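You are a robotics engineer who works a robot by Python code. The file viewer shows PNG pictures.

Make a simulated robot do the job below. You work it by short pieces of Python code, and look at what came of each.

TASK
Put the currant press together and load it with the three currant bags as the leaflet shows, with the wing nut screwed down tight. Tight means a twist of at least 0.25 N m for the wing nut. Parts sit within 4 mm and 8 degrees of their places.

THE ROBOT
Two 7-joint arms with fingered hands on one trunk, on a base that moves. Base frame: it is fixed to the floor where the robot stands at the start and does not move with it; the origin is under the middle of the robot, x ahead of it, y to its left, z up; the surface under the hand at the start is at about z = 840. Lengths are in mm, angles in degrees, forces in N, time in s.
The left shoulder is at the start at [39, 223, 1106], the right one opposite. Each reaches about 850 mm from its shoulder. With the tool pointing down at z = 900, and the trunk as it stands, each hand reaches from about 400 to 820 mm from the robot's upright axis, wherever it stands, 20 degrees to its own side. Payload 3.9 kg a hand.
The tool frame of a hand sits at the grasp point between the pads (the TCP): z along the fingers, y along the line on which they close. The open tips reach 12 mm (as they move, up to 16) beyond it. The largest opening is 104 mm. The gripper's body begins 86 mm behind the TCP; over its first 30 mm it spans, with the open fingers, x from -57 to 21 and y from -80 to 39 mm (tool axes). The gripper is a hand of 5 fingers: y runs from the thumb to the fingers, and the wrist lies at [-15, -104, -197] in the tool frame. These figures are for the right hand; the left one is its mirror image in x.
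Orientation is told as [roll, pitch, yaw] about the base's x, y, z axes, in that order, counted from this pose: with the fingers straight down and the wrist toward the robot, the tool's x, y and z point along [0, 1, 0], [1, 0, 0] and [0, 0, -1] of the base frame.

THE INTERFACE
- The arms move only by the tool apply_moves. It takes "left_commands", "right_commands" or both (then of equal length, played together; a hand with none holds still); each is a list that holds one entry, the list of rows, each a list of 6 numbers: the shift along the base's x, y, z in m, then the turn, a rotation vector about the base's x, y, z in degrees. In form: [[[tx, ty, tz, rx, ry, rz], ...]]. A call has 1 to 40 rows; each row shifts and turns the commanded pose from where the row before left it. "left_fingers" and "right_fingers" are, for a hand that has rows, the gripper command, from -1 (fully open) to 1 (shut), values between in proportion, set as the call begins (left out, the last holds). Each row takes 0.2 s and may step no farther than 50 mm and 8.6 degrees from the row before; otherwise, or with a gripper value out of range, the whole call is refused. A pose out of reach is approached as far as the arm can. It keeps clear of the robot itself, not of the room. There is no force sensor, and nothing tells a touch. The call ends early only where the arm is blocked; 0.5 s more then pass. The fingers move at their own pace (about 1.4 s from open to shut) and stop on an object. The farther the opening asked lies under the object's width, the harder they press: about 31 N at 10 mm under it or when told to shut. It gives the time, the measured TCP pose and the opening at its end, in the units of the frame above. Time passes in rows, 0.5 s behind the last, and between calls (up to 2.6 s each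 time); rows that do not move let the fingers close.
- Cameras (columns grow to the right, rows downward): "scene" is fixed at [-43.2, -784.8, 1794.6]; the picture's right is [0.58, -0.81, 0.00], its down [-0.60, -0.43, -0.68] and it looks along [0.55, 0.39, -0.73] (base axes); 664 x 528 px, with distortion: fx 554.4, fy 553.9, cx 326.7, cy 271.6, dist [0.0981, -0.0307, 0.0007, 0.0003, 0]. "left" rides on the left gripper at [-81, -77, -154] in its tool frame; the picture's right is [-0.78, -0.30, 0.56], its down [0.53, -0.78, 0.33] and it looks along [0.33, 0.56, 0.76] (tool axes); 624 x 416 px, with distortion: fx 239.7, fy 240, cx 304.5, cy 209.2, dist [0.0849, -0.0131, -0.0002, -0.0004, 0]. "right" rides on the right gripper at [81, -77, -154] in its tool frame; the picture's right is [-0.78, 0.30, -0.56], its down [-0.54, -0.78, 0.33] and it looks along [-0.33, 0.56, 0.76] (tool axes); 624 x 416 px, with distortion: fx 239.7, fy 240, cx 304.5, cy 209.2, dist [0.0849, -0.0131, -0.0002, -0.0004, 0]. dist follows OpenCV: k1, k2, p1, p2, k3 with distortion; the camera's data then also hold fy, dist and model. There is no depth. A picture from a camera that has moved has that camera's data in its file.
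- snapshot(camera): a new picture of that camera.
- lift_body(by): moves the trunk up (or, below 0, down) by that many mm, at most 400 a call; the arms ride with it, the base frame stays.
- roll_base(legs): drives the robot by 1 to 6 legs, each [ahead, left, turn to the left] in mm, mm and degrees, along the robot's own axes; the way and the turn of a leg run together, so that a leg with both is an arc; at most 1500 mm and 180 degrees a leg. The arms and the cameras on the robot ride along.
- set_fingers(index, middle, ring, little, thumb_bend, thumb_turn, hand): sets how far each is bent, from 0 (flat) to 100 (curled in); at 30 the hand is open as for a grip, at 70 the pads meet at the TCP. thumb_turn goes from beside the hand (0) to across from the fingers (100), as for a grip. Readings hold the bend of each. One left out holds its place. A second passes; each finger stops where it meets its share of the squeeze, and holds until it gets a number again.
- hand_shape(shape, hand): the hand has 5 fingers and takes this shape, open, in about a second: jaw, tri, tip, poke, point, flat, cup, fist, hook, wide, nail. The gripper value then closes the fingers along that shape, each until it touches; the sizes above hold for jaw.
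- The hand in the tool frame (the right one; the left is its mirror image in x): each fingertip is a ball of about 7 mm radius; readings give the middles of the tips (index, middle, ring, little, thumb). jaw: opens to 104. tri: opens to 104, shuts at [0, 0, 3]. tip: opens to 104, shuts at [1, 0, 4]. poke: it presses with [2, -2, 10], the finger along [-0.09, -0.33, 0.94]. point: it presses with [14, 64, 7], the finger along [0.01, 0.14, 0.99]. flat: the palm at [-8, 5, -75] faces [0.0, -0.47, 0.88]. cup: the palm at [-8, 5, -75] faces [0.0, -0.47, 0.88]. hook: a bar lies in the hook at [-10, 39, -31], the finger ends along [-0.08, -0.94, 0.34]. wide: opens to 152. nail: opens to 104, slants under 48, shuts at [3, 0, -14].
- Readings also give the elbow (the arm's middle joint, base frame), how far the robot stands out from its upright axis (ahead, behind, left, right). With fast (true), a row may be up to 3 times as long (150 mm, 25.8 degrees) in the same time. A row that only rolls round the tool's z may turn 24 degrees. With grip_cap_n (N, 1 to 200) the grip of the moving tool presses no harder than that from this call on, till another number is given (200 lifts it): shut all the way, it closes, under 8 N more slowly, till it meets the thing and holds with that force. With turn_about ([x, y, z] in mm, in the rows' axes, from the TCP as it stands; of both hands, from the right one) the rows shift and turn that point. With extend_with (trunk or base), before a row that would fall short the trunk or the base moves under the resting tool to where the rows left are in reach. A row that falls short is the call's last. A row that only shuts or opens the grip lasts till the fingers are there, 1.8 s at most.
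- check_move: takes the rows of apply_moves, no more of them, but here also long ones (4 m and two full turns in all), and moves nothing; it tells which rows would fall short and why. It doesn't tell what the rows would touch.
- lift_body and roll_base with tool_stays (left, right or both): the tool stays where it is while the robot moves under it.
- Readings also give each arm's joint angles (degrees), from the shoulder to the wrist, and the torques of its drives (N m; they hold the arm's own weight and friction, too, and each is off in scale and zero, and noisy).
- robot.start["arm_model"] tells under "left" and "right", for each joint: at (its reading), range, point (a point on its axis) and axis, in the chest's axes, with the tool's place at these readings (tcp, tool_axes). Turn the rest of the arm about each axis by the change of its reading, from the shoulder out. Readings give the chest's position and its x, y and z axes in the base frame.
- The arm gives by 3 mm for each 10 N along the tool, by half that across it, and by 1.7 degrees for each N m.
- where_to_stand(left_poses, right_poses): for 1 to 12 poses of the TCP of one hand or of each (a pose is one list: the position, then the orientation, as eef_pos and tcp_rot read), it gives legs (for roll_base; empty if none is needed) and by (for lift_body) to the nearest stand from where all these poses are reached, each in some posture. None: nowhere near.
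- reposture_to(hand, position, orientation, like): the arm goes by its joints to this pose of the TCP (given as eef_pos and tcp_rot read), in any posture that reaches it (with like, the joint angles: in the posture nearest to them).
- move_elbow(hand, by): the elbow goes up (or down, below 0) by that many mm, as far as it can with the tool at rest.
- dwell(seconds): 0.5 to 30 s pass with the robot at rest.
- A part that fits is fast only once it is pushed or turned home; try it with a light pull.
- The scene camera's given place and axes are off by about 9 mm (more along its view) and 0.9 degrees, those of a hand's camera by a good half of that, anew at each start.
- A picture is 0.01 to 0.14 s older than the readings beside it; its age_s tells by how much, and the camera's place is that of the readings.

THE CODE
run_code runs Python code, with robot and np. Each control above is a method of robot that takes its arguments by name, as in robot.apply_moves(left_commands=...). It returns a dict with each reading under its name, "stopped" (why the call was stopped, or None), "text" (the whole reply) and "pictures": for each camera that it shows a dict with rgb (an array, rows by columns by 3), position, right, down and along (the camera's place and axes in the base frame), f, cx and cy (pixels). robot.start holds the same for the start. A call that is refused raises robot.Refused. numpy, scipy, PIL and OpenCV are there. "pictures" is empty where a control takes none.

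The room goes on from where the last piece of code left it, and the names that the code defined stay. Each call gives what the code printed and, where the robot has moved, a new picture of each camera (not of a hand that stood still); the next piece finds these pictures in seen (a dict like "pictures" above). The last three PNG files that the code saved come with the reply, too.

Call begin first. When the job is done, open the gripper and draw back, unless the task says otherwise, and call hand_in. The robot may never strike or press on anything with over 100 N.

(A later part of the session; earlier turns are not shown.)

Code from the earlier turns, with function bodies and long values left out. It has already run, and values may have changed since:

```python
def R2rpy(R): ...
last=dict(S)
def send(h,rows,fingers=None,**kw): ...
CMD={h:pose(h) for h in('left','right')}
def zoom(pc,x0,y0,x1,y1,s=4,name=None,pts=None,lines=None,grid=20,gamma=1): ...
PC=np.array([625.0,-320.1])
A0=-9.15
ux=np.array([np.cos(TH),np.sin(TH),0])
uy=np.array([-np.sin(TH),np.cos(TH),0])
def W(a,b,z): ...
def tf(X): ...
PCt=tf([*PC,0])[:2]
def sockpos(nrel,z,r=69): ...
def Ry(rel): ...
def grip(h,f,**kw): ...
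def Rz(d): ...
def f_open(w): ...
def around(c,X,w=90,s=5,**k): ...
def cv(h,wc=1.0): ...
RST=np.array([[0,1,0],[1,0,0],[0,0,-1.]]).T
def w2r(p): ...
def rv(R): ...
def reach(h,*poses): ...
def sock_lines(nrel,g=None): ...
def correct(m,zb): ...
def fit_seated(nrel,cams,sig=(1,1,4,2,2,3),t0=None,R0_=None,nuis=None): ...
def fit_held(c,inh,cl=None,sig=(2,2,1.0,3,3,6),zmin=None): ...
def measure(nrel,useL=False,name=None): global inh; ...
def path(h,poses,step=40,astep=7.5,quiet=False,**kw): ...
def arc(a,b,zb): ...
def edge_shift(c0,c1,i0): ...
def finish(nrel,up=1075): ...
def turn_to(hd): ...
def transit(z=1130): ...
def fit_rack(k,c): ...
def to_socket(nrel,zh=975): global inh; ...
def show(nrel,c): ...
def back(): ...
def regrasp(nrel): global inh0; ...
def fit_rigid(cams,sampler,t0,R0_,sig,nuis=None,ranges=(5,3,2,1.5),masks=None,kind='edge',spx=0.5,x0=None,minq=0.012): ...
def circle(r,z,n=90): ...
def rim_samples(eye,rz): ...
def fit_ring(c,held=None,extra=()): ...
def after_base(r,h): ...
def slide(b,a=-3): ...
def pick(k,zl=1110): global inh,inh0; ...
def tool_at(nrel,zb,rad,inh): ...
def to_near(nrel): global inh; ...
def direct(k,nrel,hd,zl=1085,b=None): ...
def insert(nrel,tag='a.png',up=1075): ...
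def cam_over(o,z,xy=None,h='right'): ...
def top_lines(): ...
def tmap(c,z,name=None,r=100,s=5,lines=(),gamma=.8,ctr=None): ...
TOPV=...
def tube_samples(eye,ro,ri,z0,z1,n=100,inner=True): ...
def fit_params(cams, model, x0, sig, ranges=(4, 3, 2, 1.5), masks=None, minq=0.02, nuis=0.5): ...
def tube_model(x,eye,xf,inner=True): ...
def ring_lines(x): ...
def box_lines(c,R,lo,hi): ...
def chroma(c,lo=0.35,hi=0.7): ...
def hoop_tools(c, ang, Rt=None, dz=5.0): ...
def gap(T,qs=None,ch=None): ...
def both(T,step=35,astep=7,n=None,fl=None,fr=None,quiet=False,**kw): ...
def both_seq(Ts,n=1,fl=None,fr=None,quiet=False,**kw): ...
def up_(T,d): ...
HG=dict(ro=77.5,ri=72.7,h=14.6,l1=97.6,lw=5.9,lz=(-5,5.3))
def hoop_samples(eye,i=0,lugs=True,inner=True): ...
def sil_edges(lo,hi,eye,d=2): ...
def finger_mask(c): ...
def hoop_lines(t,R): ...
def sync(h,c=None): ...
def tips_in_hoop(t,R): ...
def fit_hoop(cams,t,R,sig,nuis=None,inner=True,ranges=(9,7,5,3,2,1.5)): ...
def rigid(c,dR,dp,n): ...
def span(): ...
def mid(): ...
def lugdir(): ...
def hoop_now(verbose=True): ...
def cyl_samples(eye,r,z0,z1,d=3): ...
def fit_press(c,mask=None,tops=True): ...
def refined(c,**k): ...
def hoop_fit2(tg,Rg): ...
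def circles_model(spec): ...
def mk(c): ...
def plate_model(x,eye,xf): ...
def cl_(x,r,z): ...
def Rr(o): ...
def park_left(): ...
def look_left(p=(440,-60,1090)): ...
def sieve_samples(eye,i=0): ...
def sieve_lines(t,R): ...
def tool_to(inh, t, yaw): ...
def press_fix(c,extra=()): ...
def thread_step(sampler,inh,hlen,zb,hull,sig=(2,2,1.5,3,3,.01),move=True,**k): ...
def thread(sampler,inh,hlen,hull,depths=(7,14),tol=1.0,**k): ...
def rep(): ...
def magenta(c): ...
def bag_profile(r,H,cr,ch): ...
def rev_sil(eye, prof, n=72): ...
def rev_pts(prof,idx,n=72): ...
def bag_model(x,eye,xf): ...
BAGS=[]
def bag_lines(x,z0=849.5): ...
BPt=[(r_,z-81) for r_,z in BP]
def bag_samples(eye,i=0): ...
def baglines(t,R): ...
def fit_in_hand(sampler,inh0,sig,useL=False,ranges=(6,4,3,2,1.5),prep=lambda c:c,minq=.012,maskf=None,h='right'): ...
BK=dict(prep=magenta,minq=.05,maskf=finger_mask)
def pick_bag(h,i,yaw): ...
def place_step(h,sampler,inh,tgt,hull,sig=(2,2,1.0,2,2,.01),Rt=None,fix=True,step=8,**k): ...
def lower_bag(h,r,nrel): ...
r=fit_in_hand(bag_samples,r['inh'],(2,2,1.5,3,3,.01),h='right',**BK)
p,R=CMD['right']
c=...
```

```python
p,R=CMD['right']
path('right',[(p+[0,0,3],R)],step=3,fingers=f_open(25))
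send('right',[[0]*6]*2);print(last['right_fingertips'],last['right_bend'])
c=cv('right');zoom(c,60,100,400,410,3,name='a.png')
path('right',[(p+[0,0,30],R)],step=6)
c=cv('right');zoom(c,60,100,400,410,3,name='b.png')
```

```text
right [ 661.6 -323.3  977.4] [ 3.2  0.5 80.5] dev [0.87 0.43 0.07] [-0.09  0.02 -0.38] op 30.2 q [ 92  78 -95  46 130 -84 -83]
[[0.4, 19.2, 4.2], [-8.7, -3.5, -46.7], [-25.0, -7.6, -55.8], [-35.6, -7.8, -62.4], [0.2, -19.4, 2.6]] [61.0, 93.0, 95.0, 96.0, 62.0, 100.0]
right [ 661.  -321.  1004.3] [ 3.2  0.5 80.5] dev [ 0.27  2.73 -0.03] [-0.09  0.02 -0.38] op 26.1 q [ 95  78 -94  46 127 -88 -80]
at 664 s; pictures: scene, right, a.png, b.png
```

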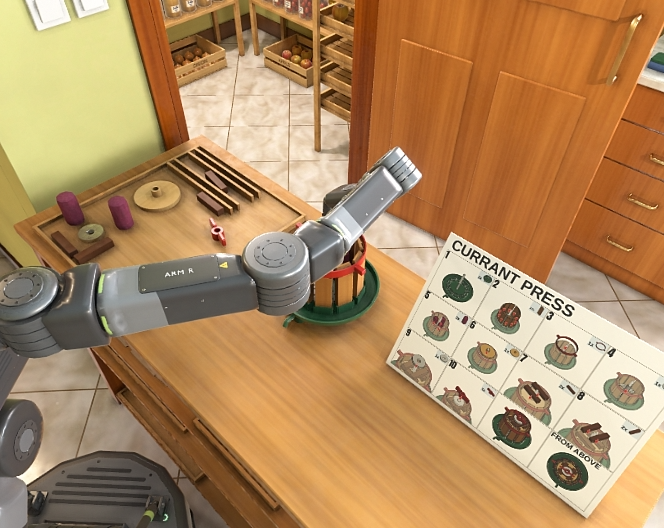

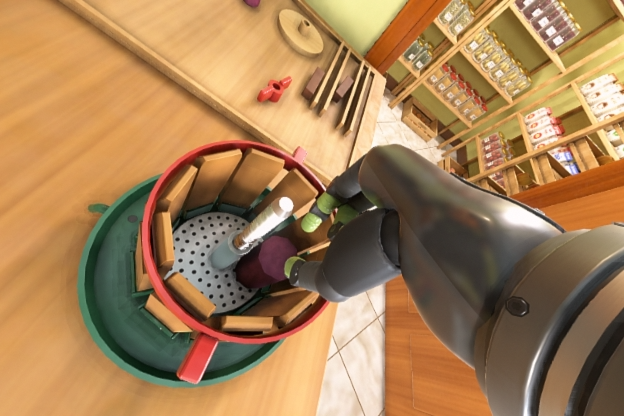

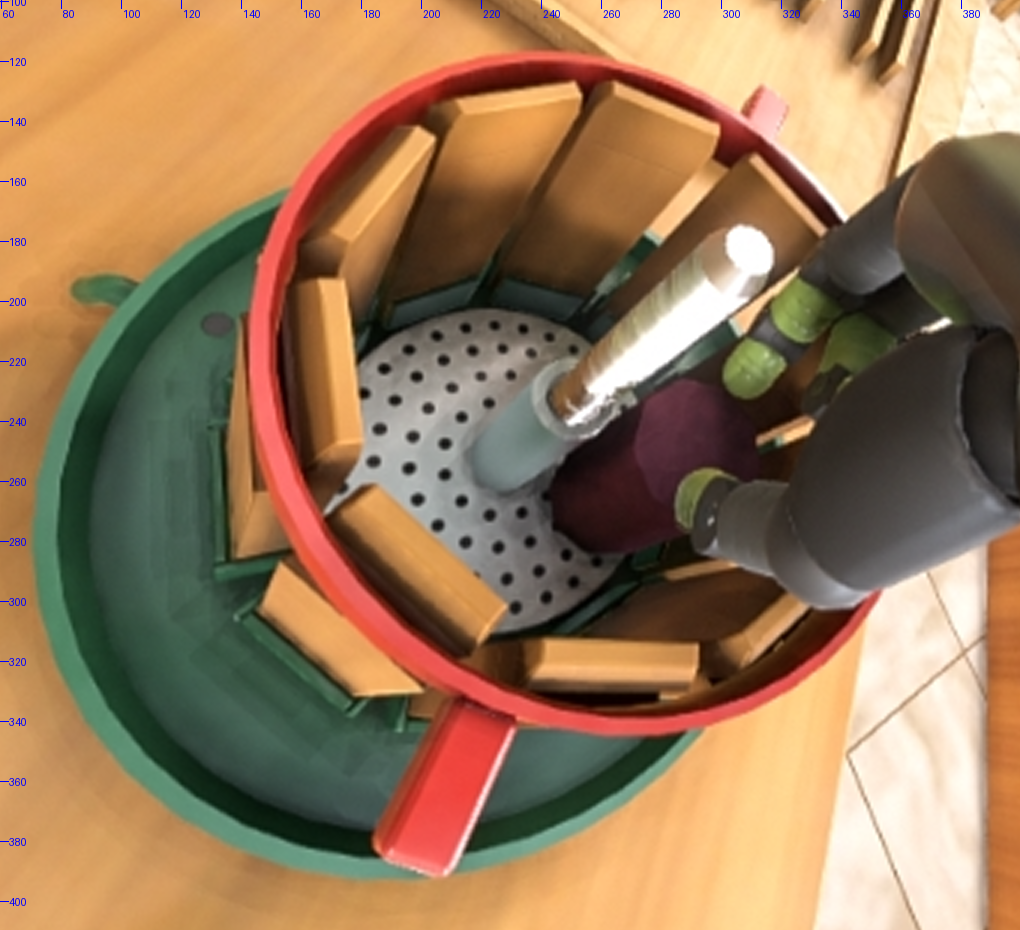

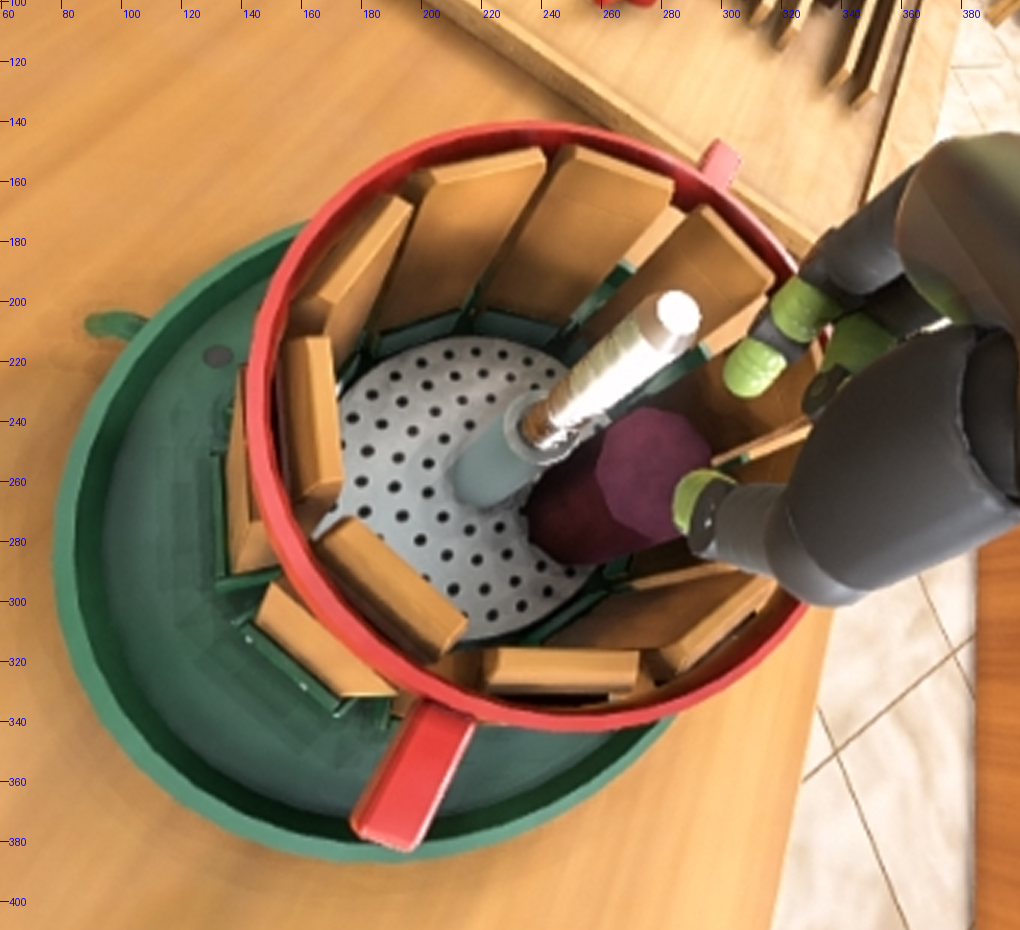

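```python
p,R=CMD['right']
path('right',[(np.r_[p[:2],1075],R)],step=15)
c=cv('right');g=press_fix(c);print(tf(g['x'][9:12]))
print(TOPV)
around(c,np.r_[PC[:2],950],w=120,s=4,name='a.png')
```

```text
right [ 661.1 -322.8 1074.4] [ 3.3  0.5 80.5] dev [ 0.37  0.93 -0.6 ] [-0.08  0.12 -0.38] op 26.1 q [104  76 -90  43 120 -97 -75]
  press [ 0.77  0.52 -0.43  0.04  0.    0.  ] [51, 23] 0.88 hoop off [-0.44 -2.39 -1.01]
[-0.05 -2.43 -1.01]
(array([ 668.66, -364.35, 1109.84]), array([[-0.04,  0.96, -0.27],
       [ 0.98,  0.08,  0.15],
       [ 0.17, -0.26, -0.95]]))
at 665 s; pictures: scene, right, a.png
```

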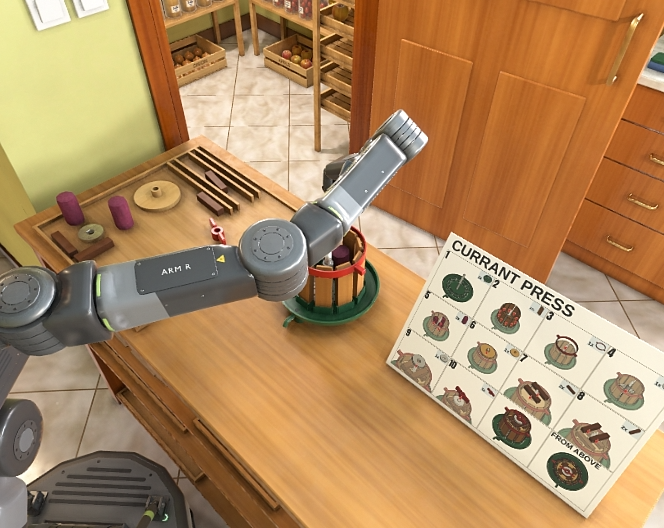

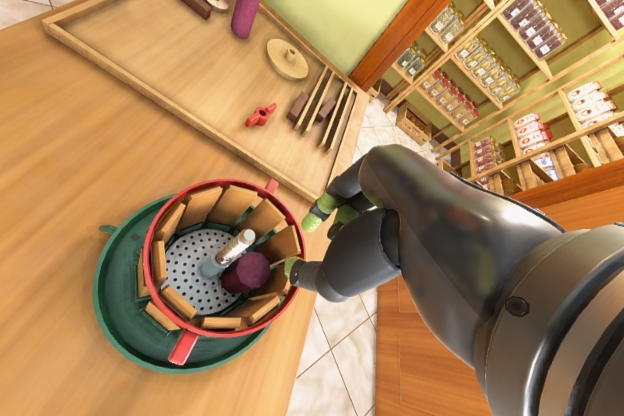

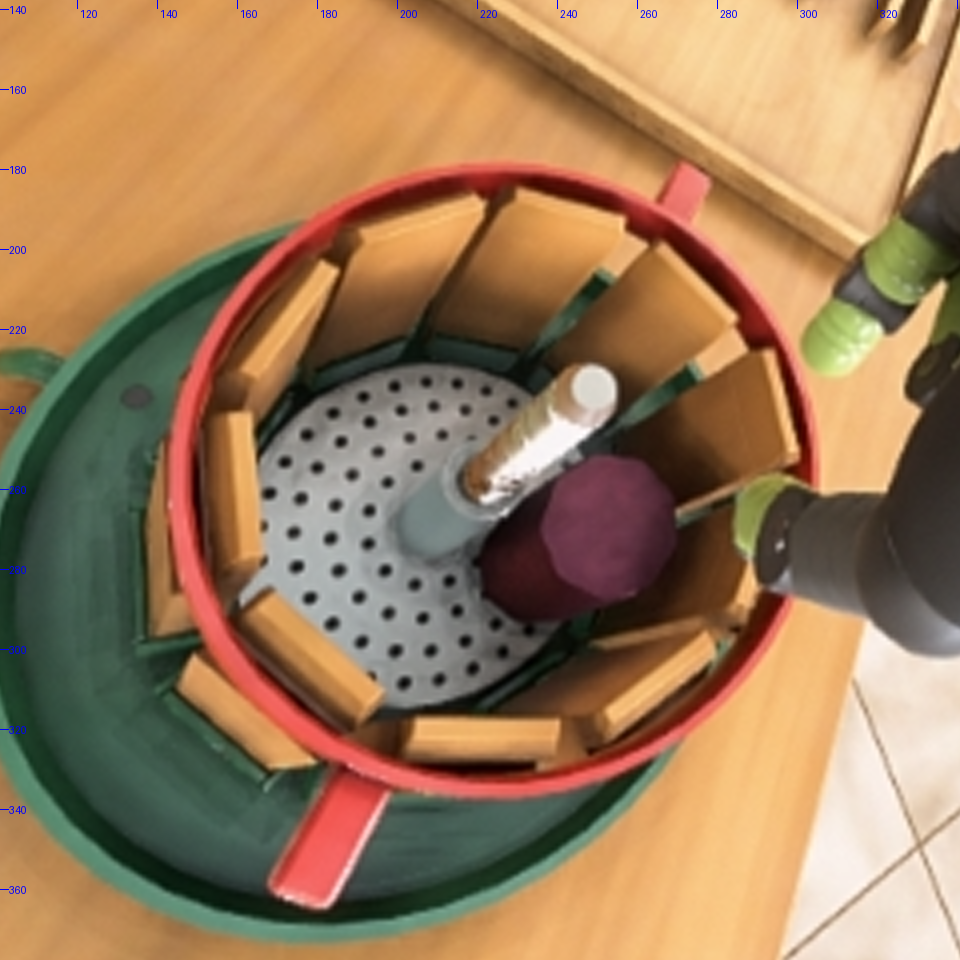

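```python
print(HG,BPt)
def survey(c,bags=(),h0=(0,0),name='a.png',w=110):
    q=refined(c,tops=False)
    m=finger_mask(c)
    hh=fit_rigid([chroma(q,.25,.55)],hoop_samples,np.r_[PC[:2],990]+ux*h0[0]+uy*h0[1],Rz(A0-91.6),(4,4,1,1.5,1.5,3),masks=[m],ranges=(8,5,3,2,1.5),minq=.04)
    print('hoop',tf(hh['t']-np.r_[PC[:2],0]),'tilt',tf(hh['R'][:,2])[:2]*57.3,'yaw',np.degrees(np.arctan2(hh['R'][1,0],hh['R'][0,0]))-A0,hh['n'],round(hh['inl'],2))
    L=hoop_lines(hh['t'],hh['R']);out=[]
    for n_ in bags:
        b=fit_rigid([magenta(q)],bag_samples,sockpos(n_,960.5,35.3),np.eye(3),(4,4,.7,1,1,.01),masks=[m],minq=.05,ranges=(6,4,3,2,1.5))
        e=tf(b['t']-sockpos(n_,960.5,35.5));print('bag',n_,'err',e,'tilt',tf(b['R'][:,2])[:2]*57.3,b['n'],round(b['inl'],2));L=L+baglines(b['t'],b['R'])[2:];out.append(b)
    around(q,np.r_[PC[:2],960],w=w,s=4,name=name,lines=L);return q,hh,out
q,hh,bb=survey(c,[0],(3,-3))
```

```text
{'ro': 77.5, 'ri': 72.7, 'h': 14.6, 'l1': 97.6, 'lw': 5.9, 'lz': (-5, 5.3)} [(17.0, -81), (20.6, -75.7), (20.6, -5.299999999999997), (17.0, 0)]
  press [ 0.82  0.61 -0.   -0.04  0.03 -0.  ] [51, 18] 1.0
hoop [  3.99   0.33 988.9 ] tilt [-0.2  -2.33] yaw -91.51515604835419 128 0.84
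bag 0 err [2.35 1.97 0.24] tilt [-0.58  0.35] 42 0.83
at 665 s; pictures: a.png
```

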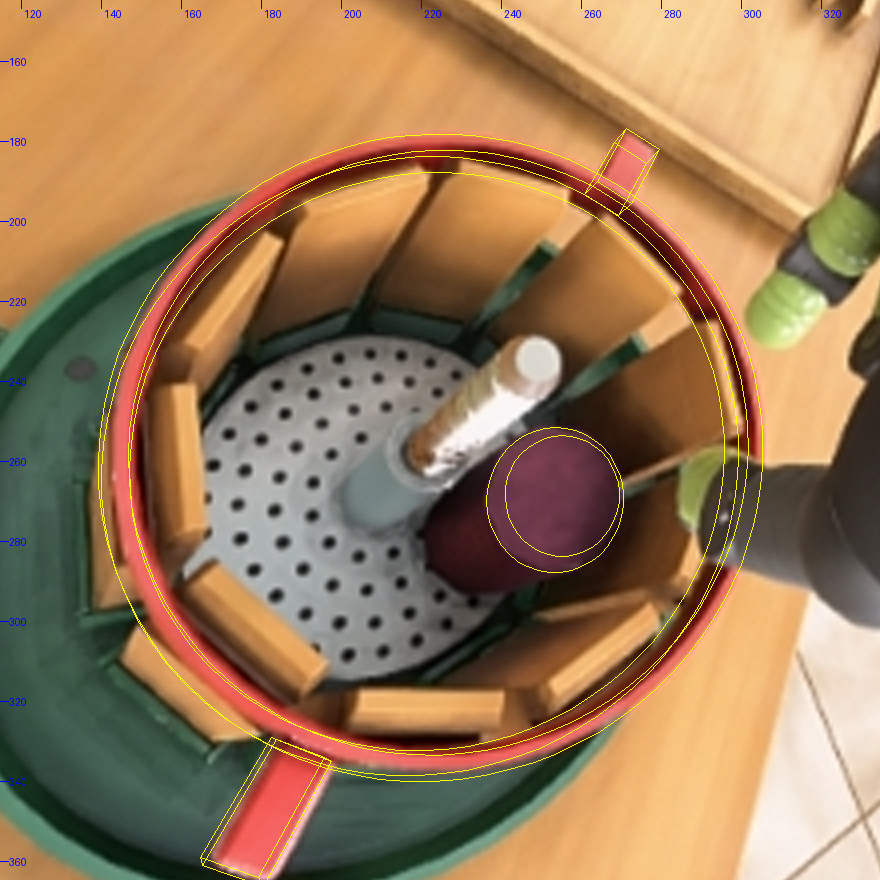

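```python
def survey(c,bags=(),h0=(0,0),name='a.png',w=110,tilt=.6):
    q=refined(c,tops=False)
    m=finger_mask(c)
    hh=fit_rigid([chroma(q,.25,.55)],hoop_samples,np.r_[PC[:2],990]+ux*h0[0]+uy*h0[1],Rz(A0-91.6),(4,4,.6,tilt,tilt,3),masks=[m],ranges=(8,5,3,2,1.5),minq=.04)
    hh['e']=tf(hh['t']-np.r_[PC[:2],0])
    print('hoop',hh['e'],'tilt',tf(hh['R'][:,2])[:2]*57.3,'yaw',round(np.degrees(np.arctan2(hh['R'][1,0],hh['R'][0,0]))-A0,1),hh['n'],round(hh['inl'],2))
    L=[hh['t']+cl_([0,0],r_,7.3)@hh['R'].T for r_ in (77.5,72.7)];out=[]
    for n_ in bags:
        b=fit_rigid([magenta(q)],bag_samples,sockpos(n_,960.5,35.3),np.eye(3),(4,4,.7,1,1,.01),masks=[m],minq=.05,ranges=(6,4,3,2,1.5))
        e=tf(b['t']-sockpos(n_,960.5,35.5));print('bag',n_,'err',e,'tilt',tf(b['R'][:,2])[:2]*57.3,b['n'],round(b['inl'],2));L=L+baglines(b['t'],b['R'])[2:];b['e']=e;out.append(b)
    around(q,np.r_[PC[:2],960],w=w,s=4,name=name,lines=L);return q,hh,out
P=lambda a,b,z:W(PCt[0]+a,PCt[1]+b,z)
print(reach('right',(P(80,40,1065),Ry(90)),(P(96,0,994),Ry(90))))
path('right',[(P(80,40,1065),Ry(90))],fingers=f_open(0))
c=cv('right');q,hh,bb=survey(c,[0],(4,0))
```

```text
right hand would fall short: row 3, 4 (row 3: joint 4 at its end (1 is at the shoulder); short by 6.0 mm and 0.0 degrees; no clear posture reaches the last pose from here; it does with the base 0.0 mm ahead and -100.0 to the left; it does with the tool turned by [-5.0, -30.0, 0.0] degrees about the base axes; with extend_with the robot looks for a place from which the rows are in reach)
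False
right [ 711.5 -291.8 1063.9] [ 0.  -0.2 80.6] dev [ 1.16  1.53 -1.1 ] [ 0.2  -0.03 -0.25] op 5.6 q [100  64 -89  25 121 -94 -84]
  press [-0.1   0.21  0.01 -0.    0.04 -0.  ] [19, 18] 1.0
hoop [  3.59   0.88 990.96] tilt [0.67 0.09] yaw -91.8 141 0.79
bag 0 err [1.61 1.85 0.1 ] tilt [ 0.06 -0.16] 24 0.92
at 666 s; pictures: scene, right, a.png
```

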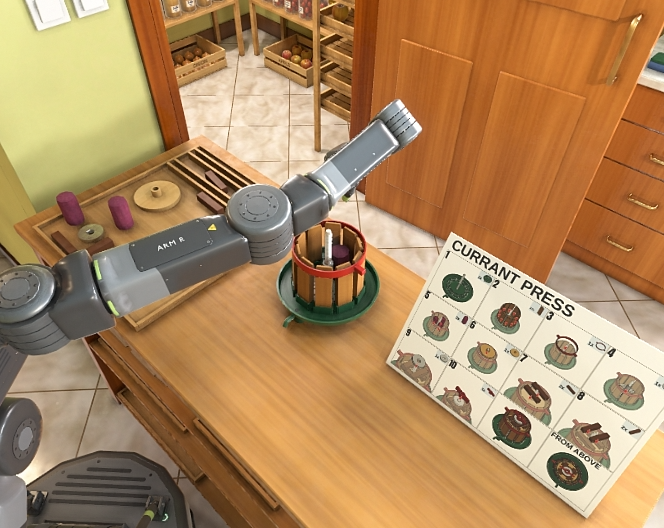

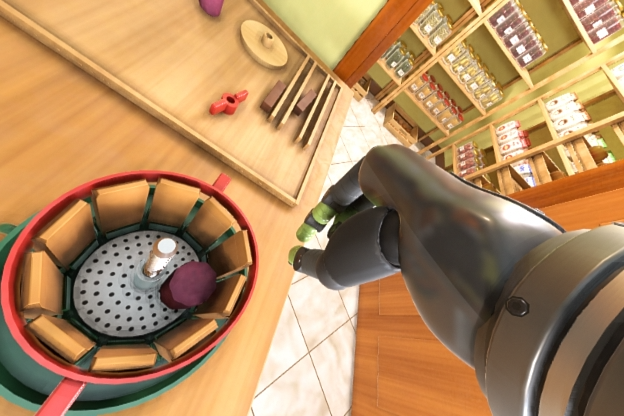

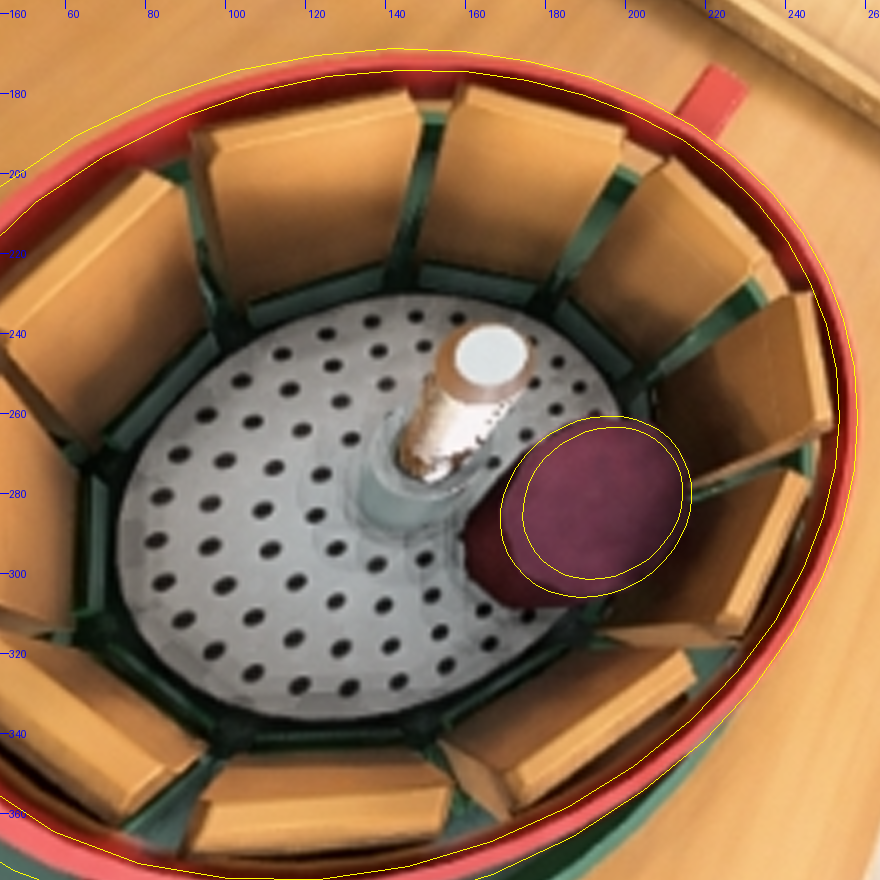

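```python
path('right',[(P(80,40,1090),Ry(90))],quiet=True)
turn_to(42)
ok=reach('right',(P(96,0,1080),Ry(85)),(P(96,0,994),Ry(90)))
print(ok)
if ok:
    path('right',[(P(96,0,1080),Ry(90)),(P(96,0,1020),Ry(90))])
    c=cv('right');sync('right',c);q,hh,bb=survey(c,[0],(4,0));print(last['right_fingertips'],tf(q['fix'](c['tcp'][0])-np.r_[PC[:2],0]))
```

```text
base [-4.9, -2.2, 42.6] toward table -4.5 chest z 1199.9
True
right [ 719.8 -335.3 1022.6] [-0.4 -0.2 80.7] dev [0.02 0.07 2.6 ] [ 0.13 -0.43 -0.15] op 0.0 q [ 93  80 -83  21 119 -97 -94]
  press [ 0.65  1.02 -0.81 -0.03  0.1   0.  ] [34, 29] 1.0
hoop [  4.24   2.65 988.9 ] tilt [ 0.15 -0.29] yaw -91.4 175 0.7
bag 0 err [1.76 2.12 0.14] tilt [-1.75  0.23] 42 0.69
[[2.7, -6.0, -0.2], [-8.6, -3.6, -48.0], [-24.5, -7.2, -56.1], [-35.9, -7.6, -62.6], [-7.2, 2.7, -0.3]] [  94.61   -1.75 1022.76]
at 671 s; pictures: scene, right, left, a.png
```

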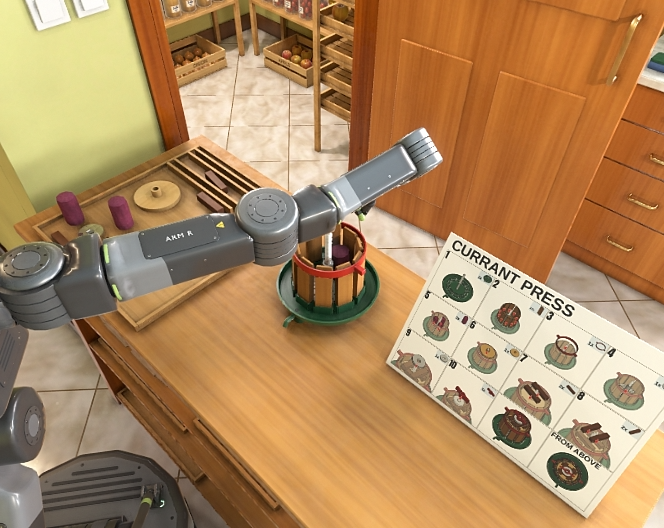

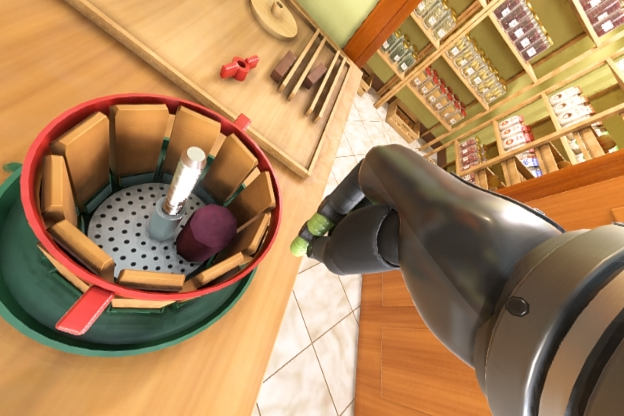

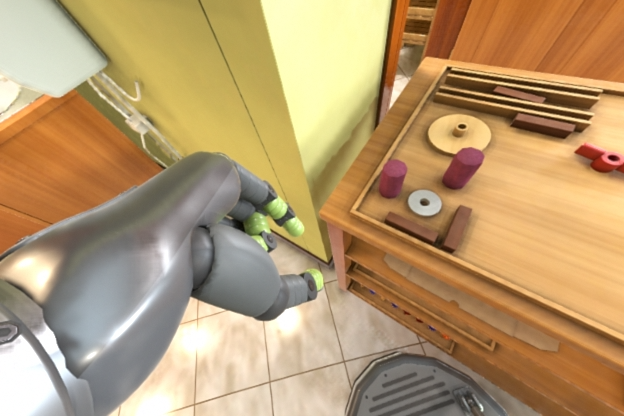

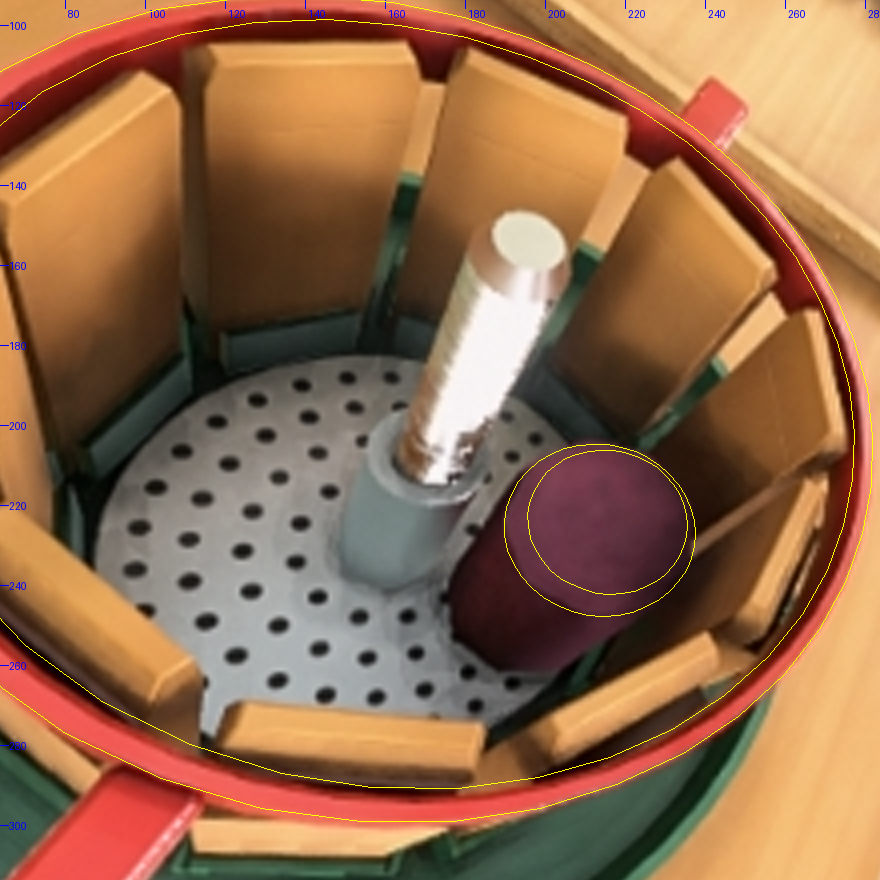

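```python
grip('right',f_open(9))
p,R=CMD['right'];cur=tf(q['fix'](c['tcp'][0])-np.r_[PC[:2],0]);offs=tf(p-np.r_[PC[:2],0])-cur;print(offs)
d=np.array([np.cos(np.radians(12)),np.sin(np.radians(12))])
PP=lambda r_,z:P(r_*d[0]+offs[0],r_*d[1]+offs[1],z+offs[2])
path('right',[(PP(96,1010),Ry(95)),(PP(96,994),Ry(95))],step=8)
path('right',[(PP(89,994),Ry(95)),(PP(84,994),Ry(95))],step=2)
c=cv('right');q,hh,bb=survey(c,[],(1,0),w=150);print(last['right_fingertips'],tf(q['fix'](c['tcp'][0])-np.r_[PC[:2],0]))
```

```text
right opening 7.8 bend [67.0, 93.0, 95.0, 96.0, 67.0, 100.0] tips [[1.7, 10.9, 3.8], [-8.5, -3.3, -46.2], [-24.5, -7.2, -56.1], [-35.9, -7.6, -62.6], [-0.3, -13.0, 2.7]]
[ 0.69  1.21 -0.97]
right [ 723.7 -315.1  992.3] [ 0.1 -0.1 85.8] dev [ 1.95 -0.86 -0.73] [ 0.11  0.09 -0.05] op 8.4 q [  88   75  -81   15  121  -98 -100]
right [ 711.4 -315.   991.9] [ 0.1  0.  85.7] dev [ 1.63 -0.16 -1.13] [ 0.01  0.1  -0.15] op 8.4 q [ 84  83 -81  31 124 -94 -94]
  press [ 0.37  0.85 -0.4  -0.09  0.04 -0.  ] [25, 30] 0.98
hoop [  1.88   1.48 989.6 ] tilt [ 0.13 -0.37] yaw -91.2 152 0.69
[[1.7, 10.9, 3.8], [-8.5, -3.3, -46.2], [-24.5, -7.2, -56.1], [-35.9, -7.6, -62.6], [-0.3, -13.0, 2.7]] [ 83.21  17.7  992.85]
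at 678 s; pictures: scene, right, a.png
```

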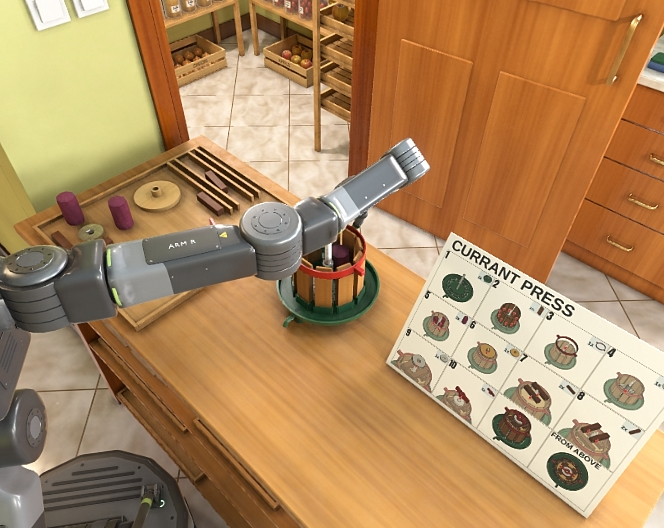

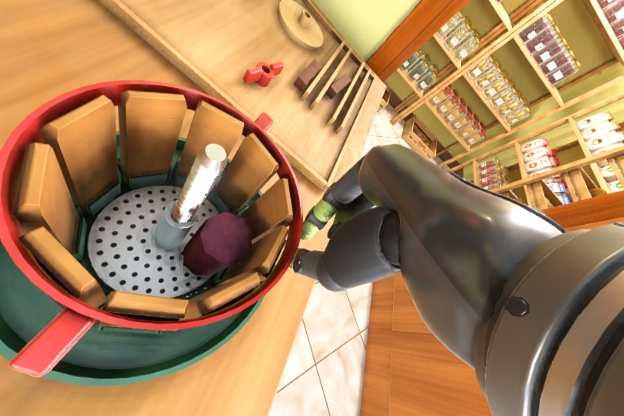

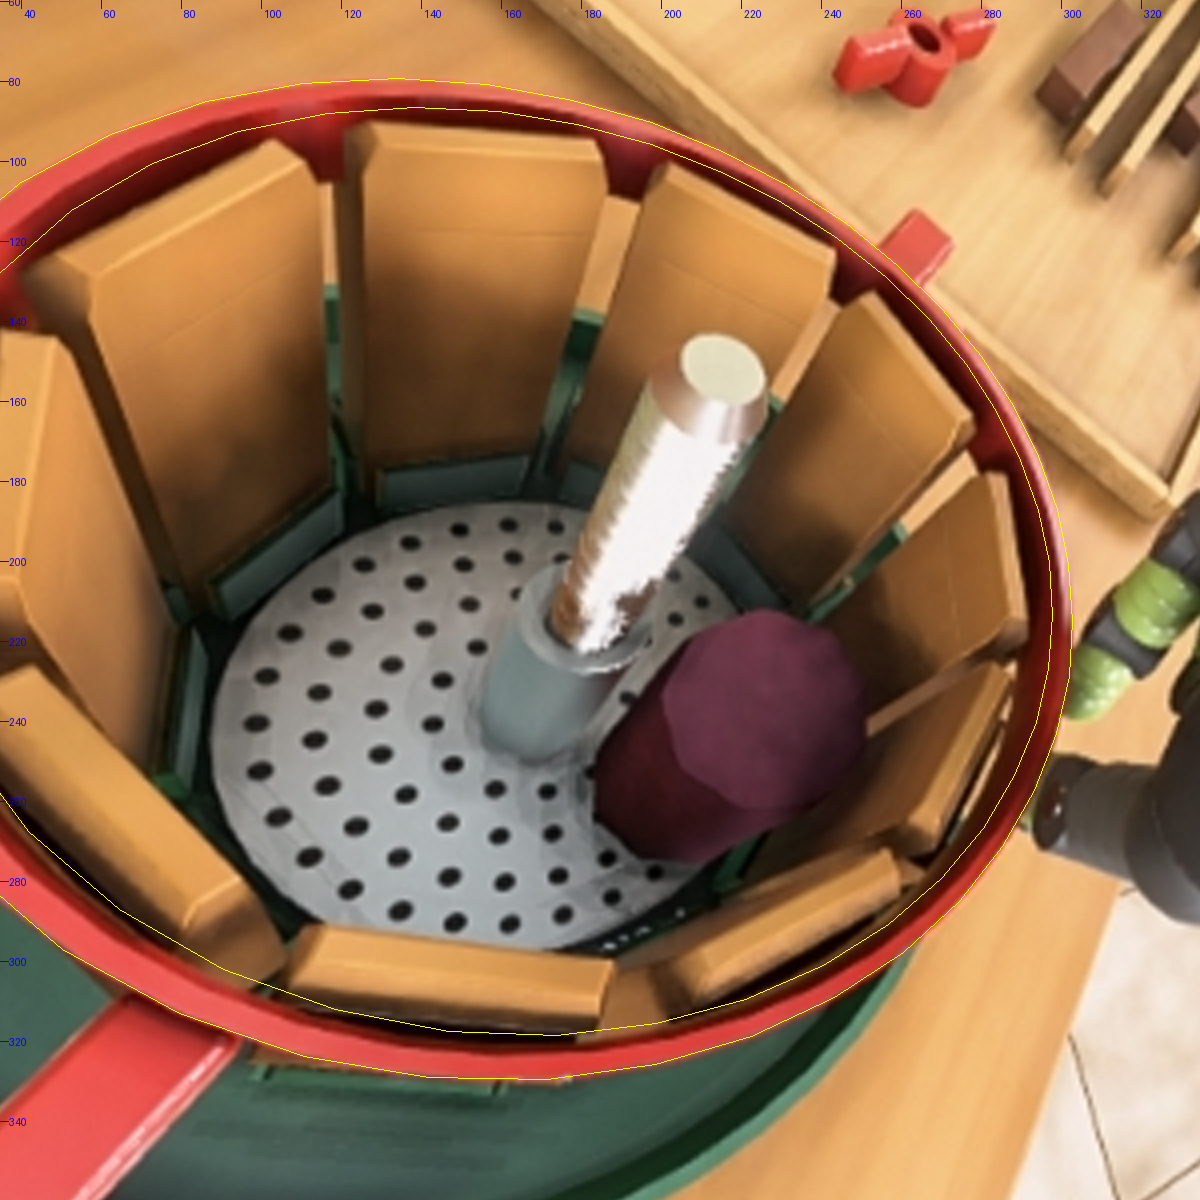

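```python
path('right',[(PP(81.5,994),Ry(95))],step=1.3)
path('right',[(PP(93,994),Ry(95)),(PP(93,1030),Ry(95)),(P(80,40,1075),Ry(90))],step=10)
c=cv('right');q,hh,bb=survey(c,[0],(0,0),w=120)
```

```text
right [ 709.  -314.3  991.9] [ 0.1  0.  85.8] dev [ 1.73  0.67 -1.13] [ 0.01  0.1  -0.05] op 8.4 q [ 84  84 -81  33 125 -93 -93]
right [ 712.1 -293.7 1073.2] [ 0.2 -0.1 80.8] dev [ 1.76 -0.37 -1.8 ] [ 0.13  0.18 -0.05] op 8.4 q [ 99  84 -76  39 111 -98 -78]
  press [-0.02  0.63  0.01 -0.04  0.06 -0.  ] [19, 16] 1.0
hoop [  3.51   0.3  990.64] tilt [ 0.53 -0.62] yaw -91.5 156 0.69
bag 0 err [1.67 1.73 0.08] tilt [ 0.02 -0.14] 24 0.83
at 681 s; pictures: scene, right, a.png
```

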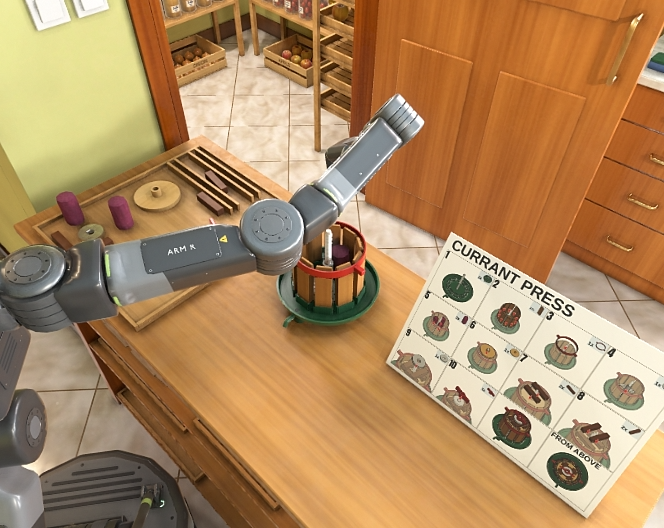

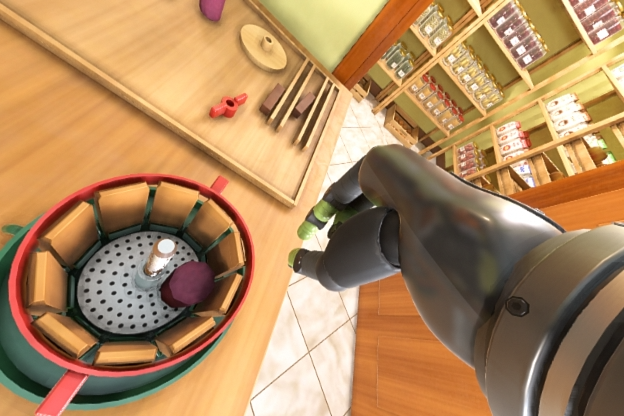

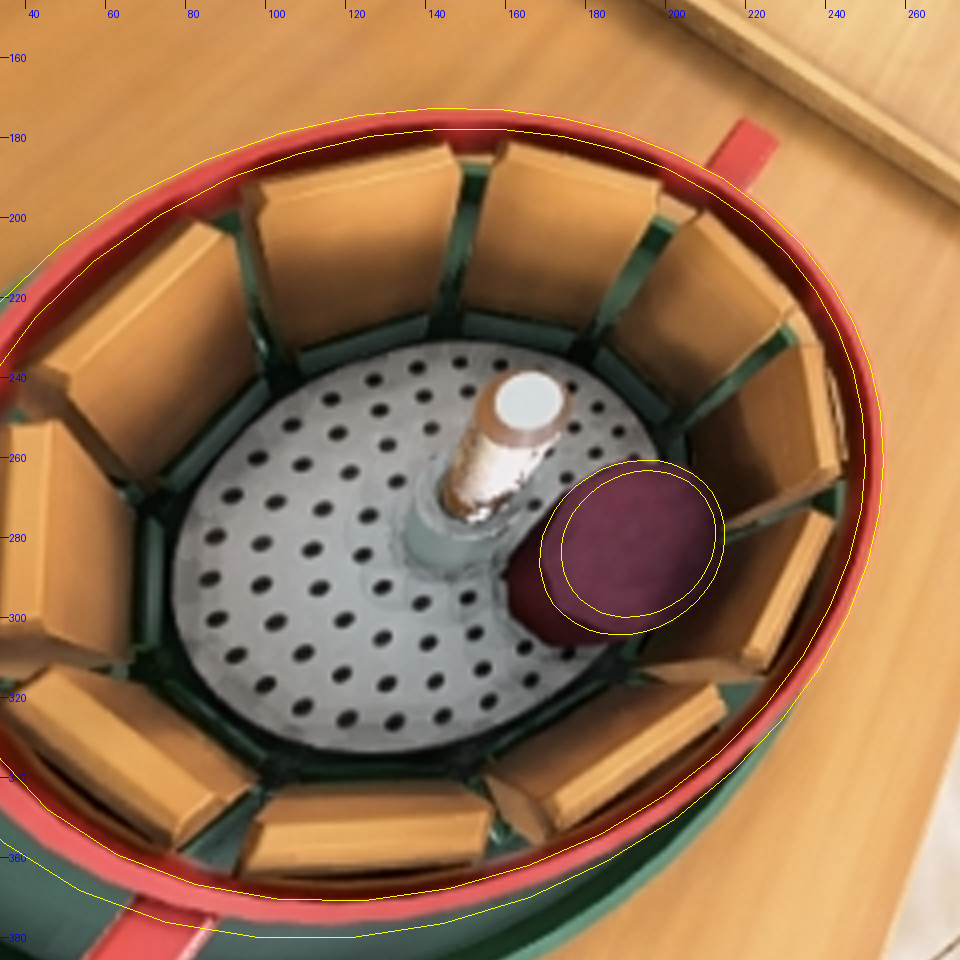

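```python
def pick_bag(h,i,yaw,dp=5.5):
    B=np.r_[BAGS[i][:2],930.5];ps=[(B+[0,0,90],Ry(yaw)),(B+[0,0,35],Ry(yaw))]
    if not reach(h,*ps,(B-[0,0,9],Ry(yaw))): raise RuntimeError('reach')
    path(h,ps,fingers=f_open(62));c=cv(h,wc=0);sync(h,c)
    r=fit_rigid([magenta(c)],bag_samples,B,np.eye(3),(2,2,.7,.1,.1,.01),masks=[finger_mask(c)],minq=.05,ranges=(6,4,3,2,1.5));print('bag',r['t'],r['n'],r['inl'])
    pg=r['t']-[0,0,dp];path(h,[(pg+[0,0,25],Ry(yaw)),(pg,Ry(yaw))],step=10);grip(h,f_open(27));send(h,[[0]*6]*2)
    path(h,[(pg+[0,0,14],Ry(yaw))],step=5,quiet=True)
    r=fit_in_hand(bag_samples,(np.array([0,0,-dp]),RST),(2,2,1.5,3,3,.01),h=h,**BK);around(r['cams'][0],r['t']-[0,0,30],w=70,name='a.png',lines=baglines(r['t'],r['R']));print(last[h+'_fingertips']);return r
path('right',[(P(20,40,1120),Ry(60)),transit()])
print(w2r(np.r_[BAGS[1][:2],930]), BAGS)
B=np.r_[BAGS[1][:2],930.5]
for y in (30,50): print(y,reach('right',(B+[0,0,170],Ry(y)),(B-[0,0,9],Ry(y))))
```

```text
right [ 588.2  110.  1128.7] [ 0.3  0.1 17.6] dev [ 3.24  3.16 -1.3 ] [ 0.26  0.19 -0.  ] op 8.4 q [101  58 -78 104  65 -95  66]
[ 536.39 -190.07  930.  ] [array([634.59, 119.  ,  20.75,  81.23,   4.03,   4.77]), array([518.59, 220.96,  20.81,  79.92,   3.22,   6.51]), array([459.28, 330.08,  20.42,  80.95,   3.92,   5.53])]
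30 True
50 True
at 685 s; pictures: scene, right
```

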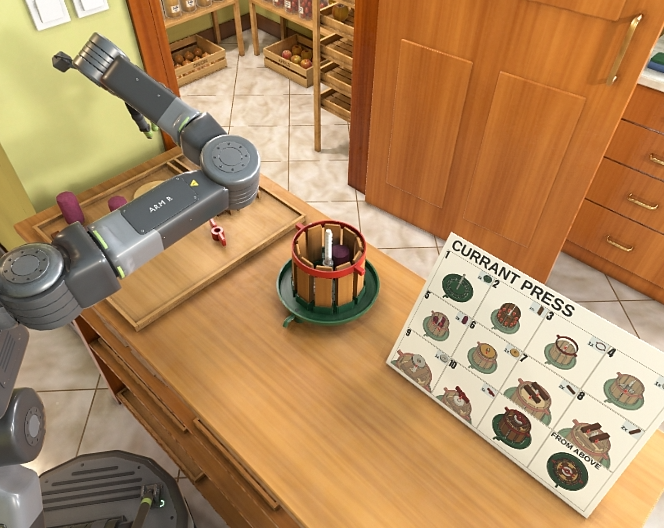

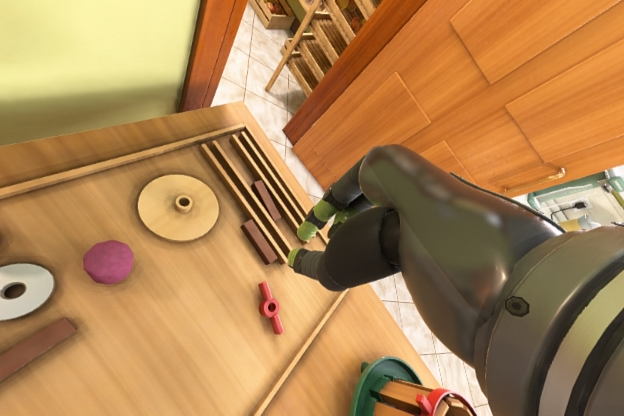

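```python
V1=cv('right',wc=0);sync('right',V1)
r=pick_bag('right',1,35)
```

```text
right [516.3 219.  965.3] [-0.4  0.2 25.7] dev [-2.29 -1.96 -0.2 ] [-0.45  0.01 -0.15] op 61.5 q [ 86  43 -88 106  49 -83  82]
bag [518.87 219.08 931.08] 130 0.8846153846153846
right [519.3 219.5 925.3] [ 0.3 -0.2 25.6] dev [ 0.43  0.42 -0.28] [ 0.36 -0.05 -0.25] op 61.5 q [ 81  43 -89 104  44 -79  83]
right opening 32.5 bend [58.0, 96.0, 98.0, 99.0, 55.0, 100.0] tips [[-0.1, 23.4, 2.8], [-8.8, -4.6, -51.9], [-25.1, -6.7, -60.7], [-35.7, -8.4, -65.6], [-0.4, -25.6, 3.2]]
  inh [ 3.82 -2.58 -4.47] [ 0.65 -1.67 -0.  ] 118 0.83 op 34.8
[[0.5, 22.2, 4.3], [-9.0, -2.9, -59.5], [-25.1, -3.9, -66.1], [-37.7, -5.9, -71.1], [-0.5, -27.2, 3.1]]
at 692 s; pictures: scene, right, a.png
```

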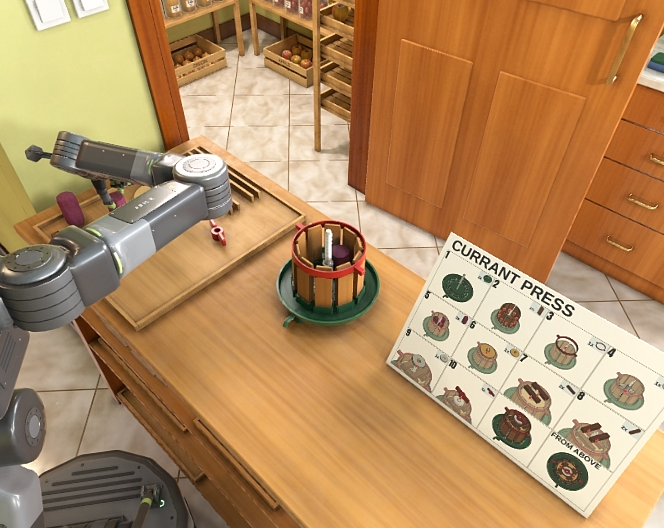

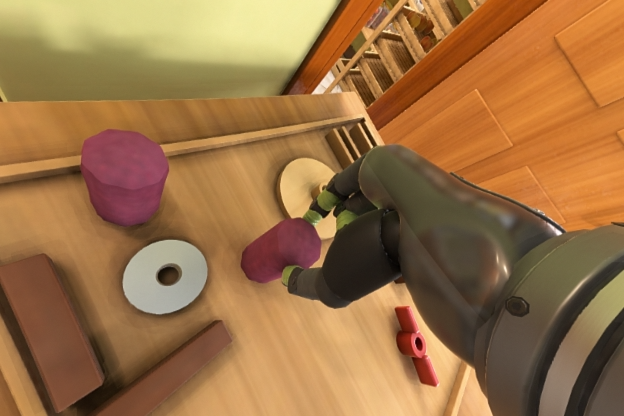

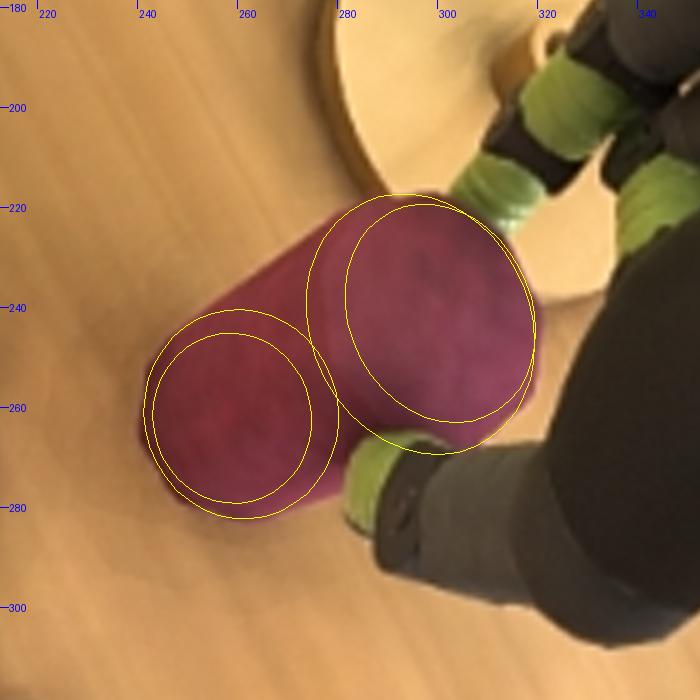

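```python
V2=r['cams'][0]
def regrip_bag(h,r,dx,dp=5.5):
    p,R=CMD[h];p0=p-[0,0,14];path(h,[(p0+[0,0,1],R)],step=5,quiet=True);grip(h,f_open(52));send(h,[[0]*6])
    c=cv(h);P_,R_=c['tcp'];b=fit_rigid([magenta(c)],bag_samples,np.r_[r['t'][:2],930.5],np.eye(3),(2,2,.3,.1,.1,.01),masks=[finger_mask(c)],minq=.05,ranges=(6,4,3,2,1.5));print('bag in tool',R_.T@(b['t']-P_),b['inl'])
    pg=CMD[h][0]+(b['t']-[0,0,dp]-P_)+R[:,0]*dx
    path(h,[(pg,R)],step=3);send(h,[[0]*6]);grip(h,f_open(27));send(h,[[0]*6]*2)
    path(h,[(pg+[0,0,14],R)],step=5,quiet=True)
    r=fit_in_hand(bag_samples,(np.array([-dx,-2,-dp]),RST),(2,2,1.5,3,3,.01),h=h,**BK);around(r['cams'][0],r['t']-[0,0,30],w=70,name='a.png',lines=baglines(r['t'],r['R']));print(last[h+'_fingertips']);return r
r=regrip_bag('right',r,0.5)
```

```text
right opening 52.3 bend [50.0, 93.0, 96.0, 98.0, 50.0, 100.0] tips [[0.0, 32.8, 3.6], [-8.6, -4.1, -48.1], [-25.2, -6.2, -56.7], [-36.8, -8.2, -64.4], [-0.6, -33.8, 3.1]]
bag in tool [ 1.85 -4.18 -3.93] 0.8220338983050848
right [515.2 219.5 925.1] [ 0.3 -0.4 25.6] dev [1.13 0.14 0.1 ] [ 0.44 -0.23 -0.25] op 52.0 q [ 82  43 -90 105  44 -80  84]
right opening 32.2 bend [56.0, 97.0, 98.0, 99.0, 56.0, 100.0] tips [[-0.8, 24.6, 4.2], [-8.8, -4.1, -53.1], [-25.3, -6.4, -60.2], [-36.4, -8.3, -65.1], [1.7, -24.5, 3.4]]
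  inh [-0.14 -1.03 -5.7 ] [-1.06 -1.67 -0.01] 100 0.89 op 32.4
[[0.7, 24.3, 3.0], [-9.4, -1.4, -59.3], [-25.6, -5.4, -65.7], [-36.6, -6.3, -71.0], [-0.3, -25.0, 3.3]]
at 700 s; pictures: scene, right, a.png
```

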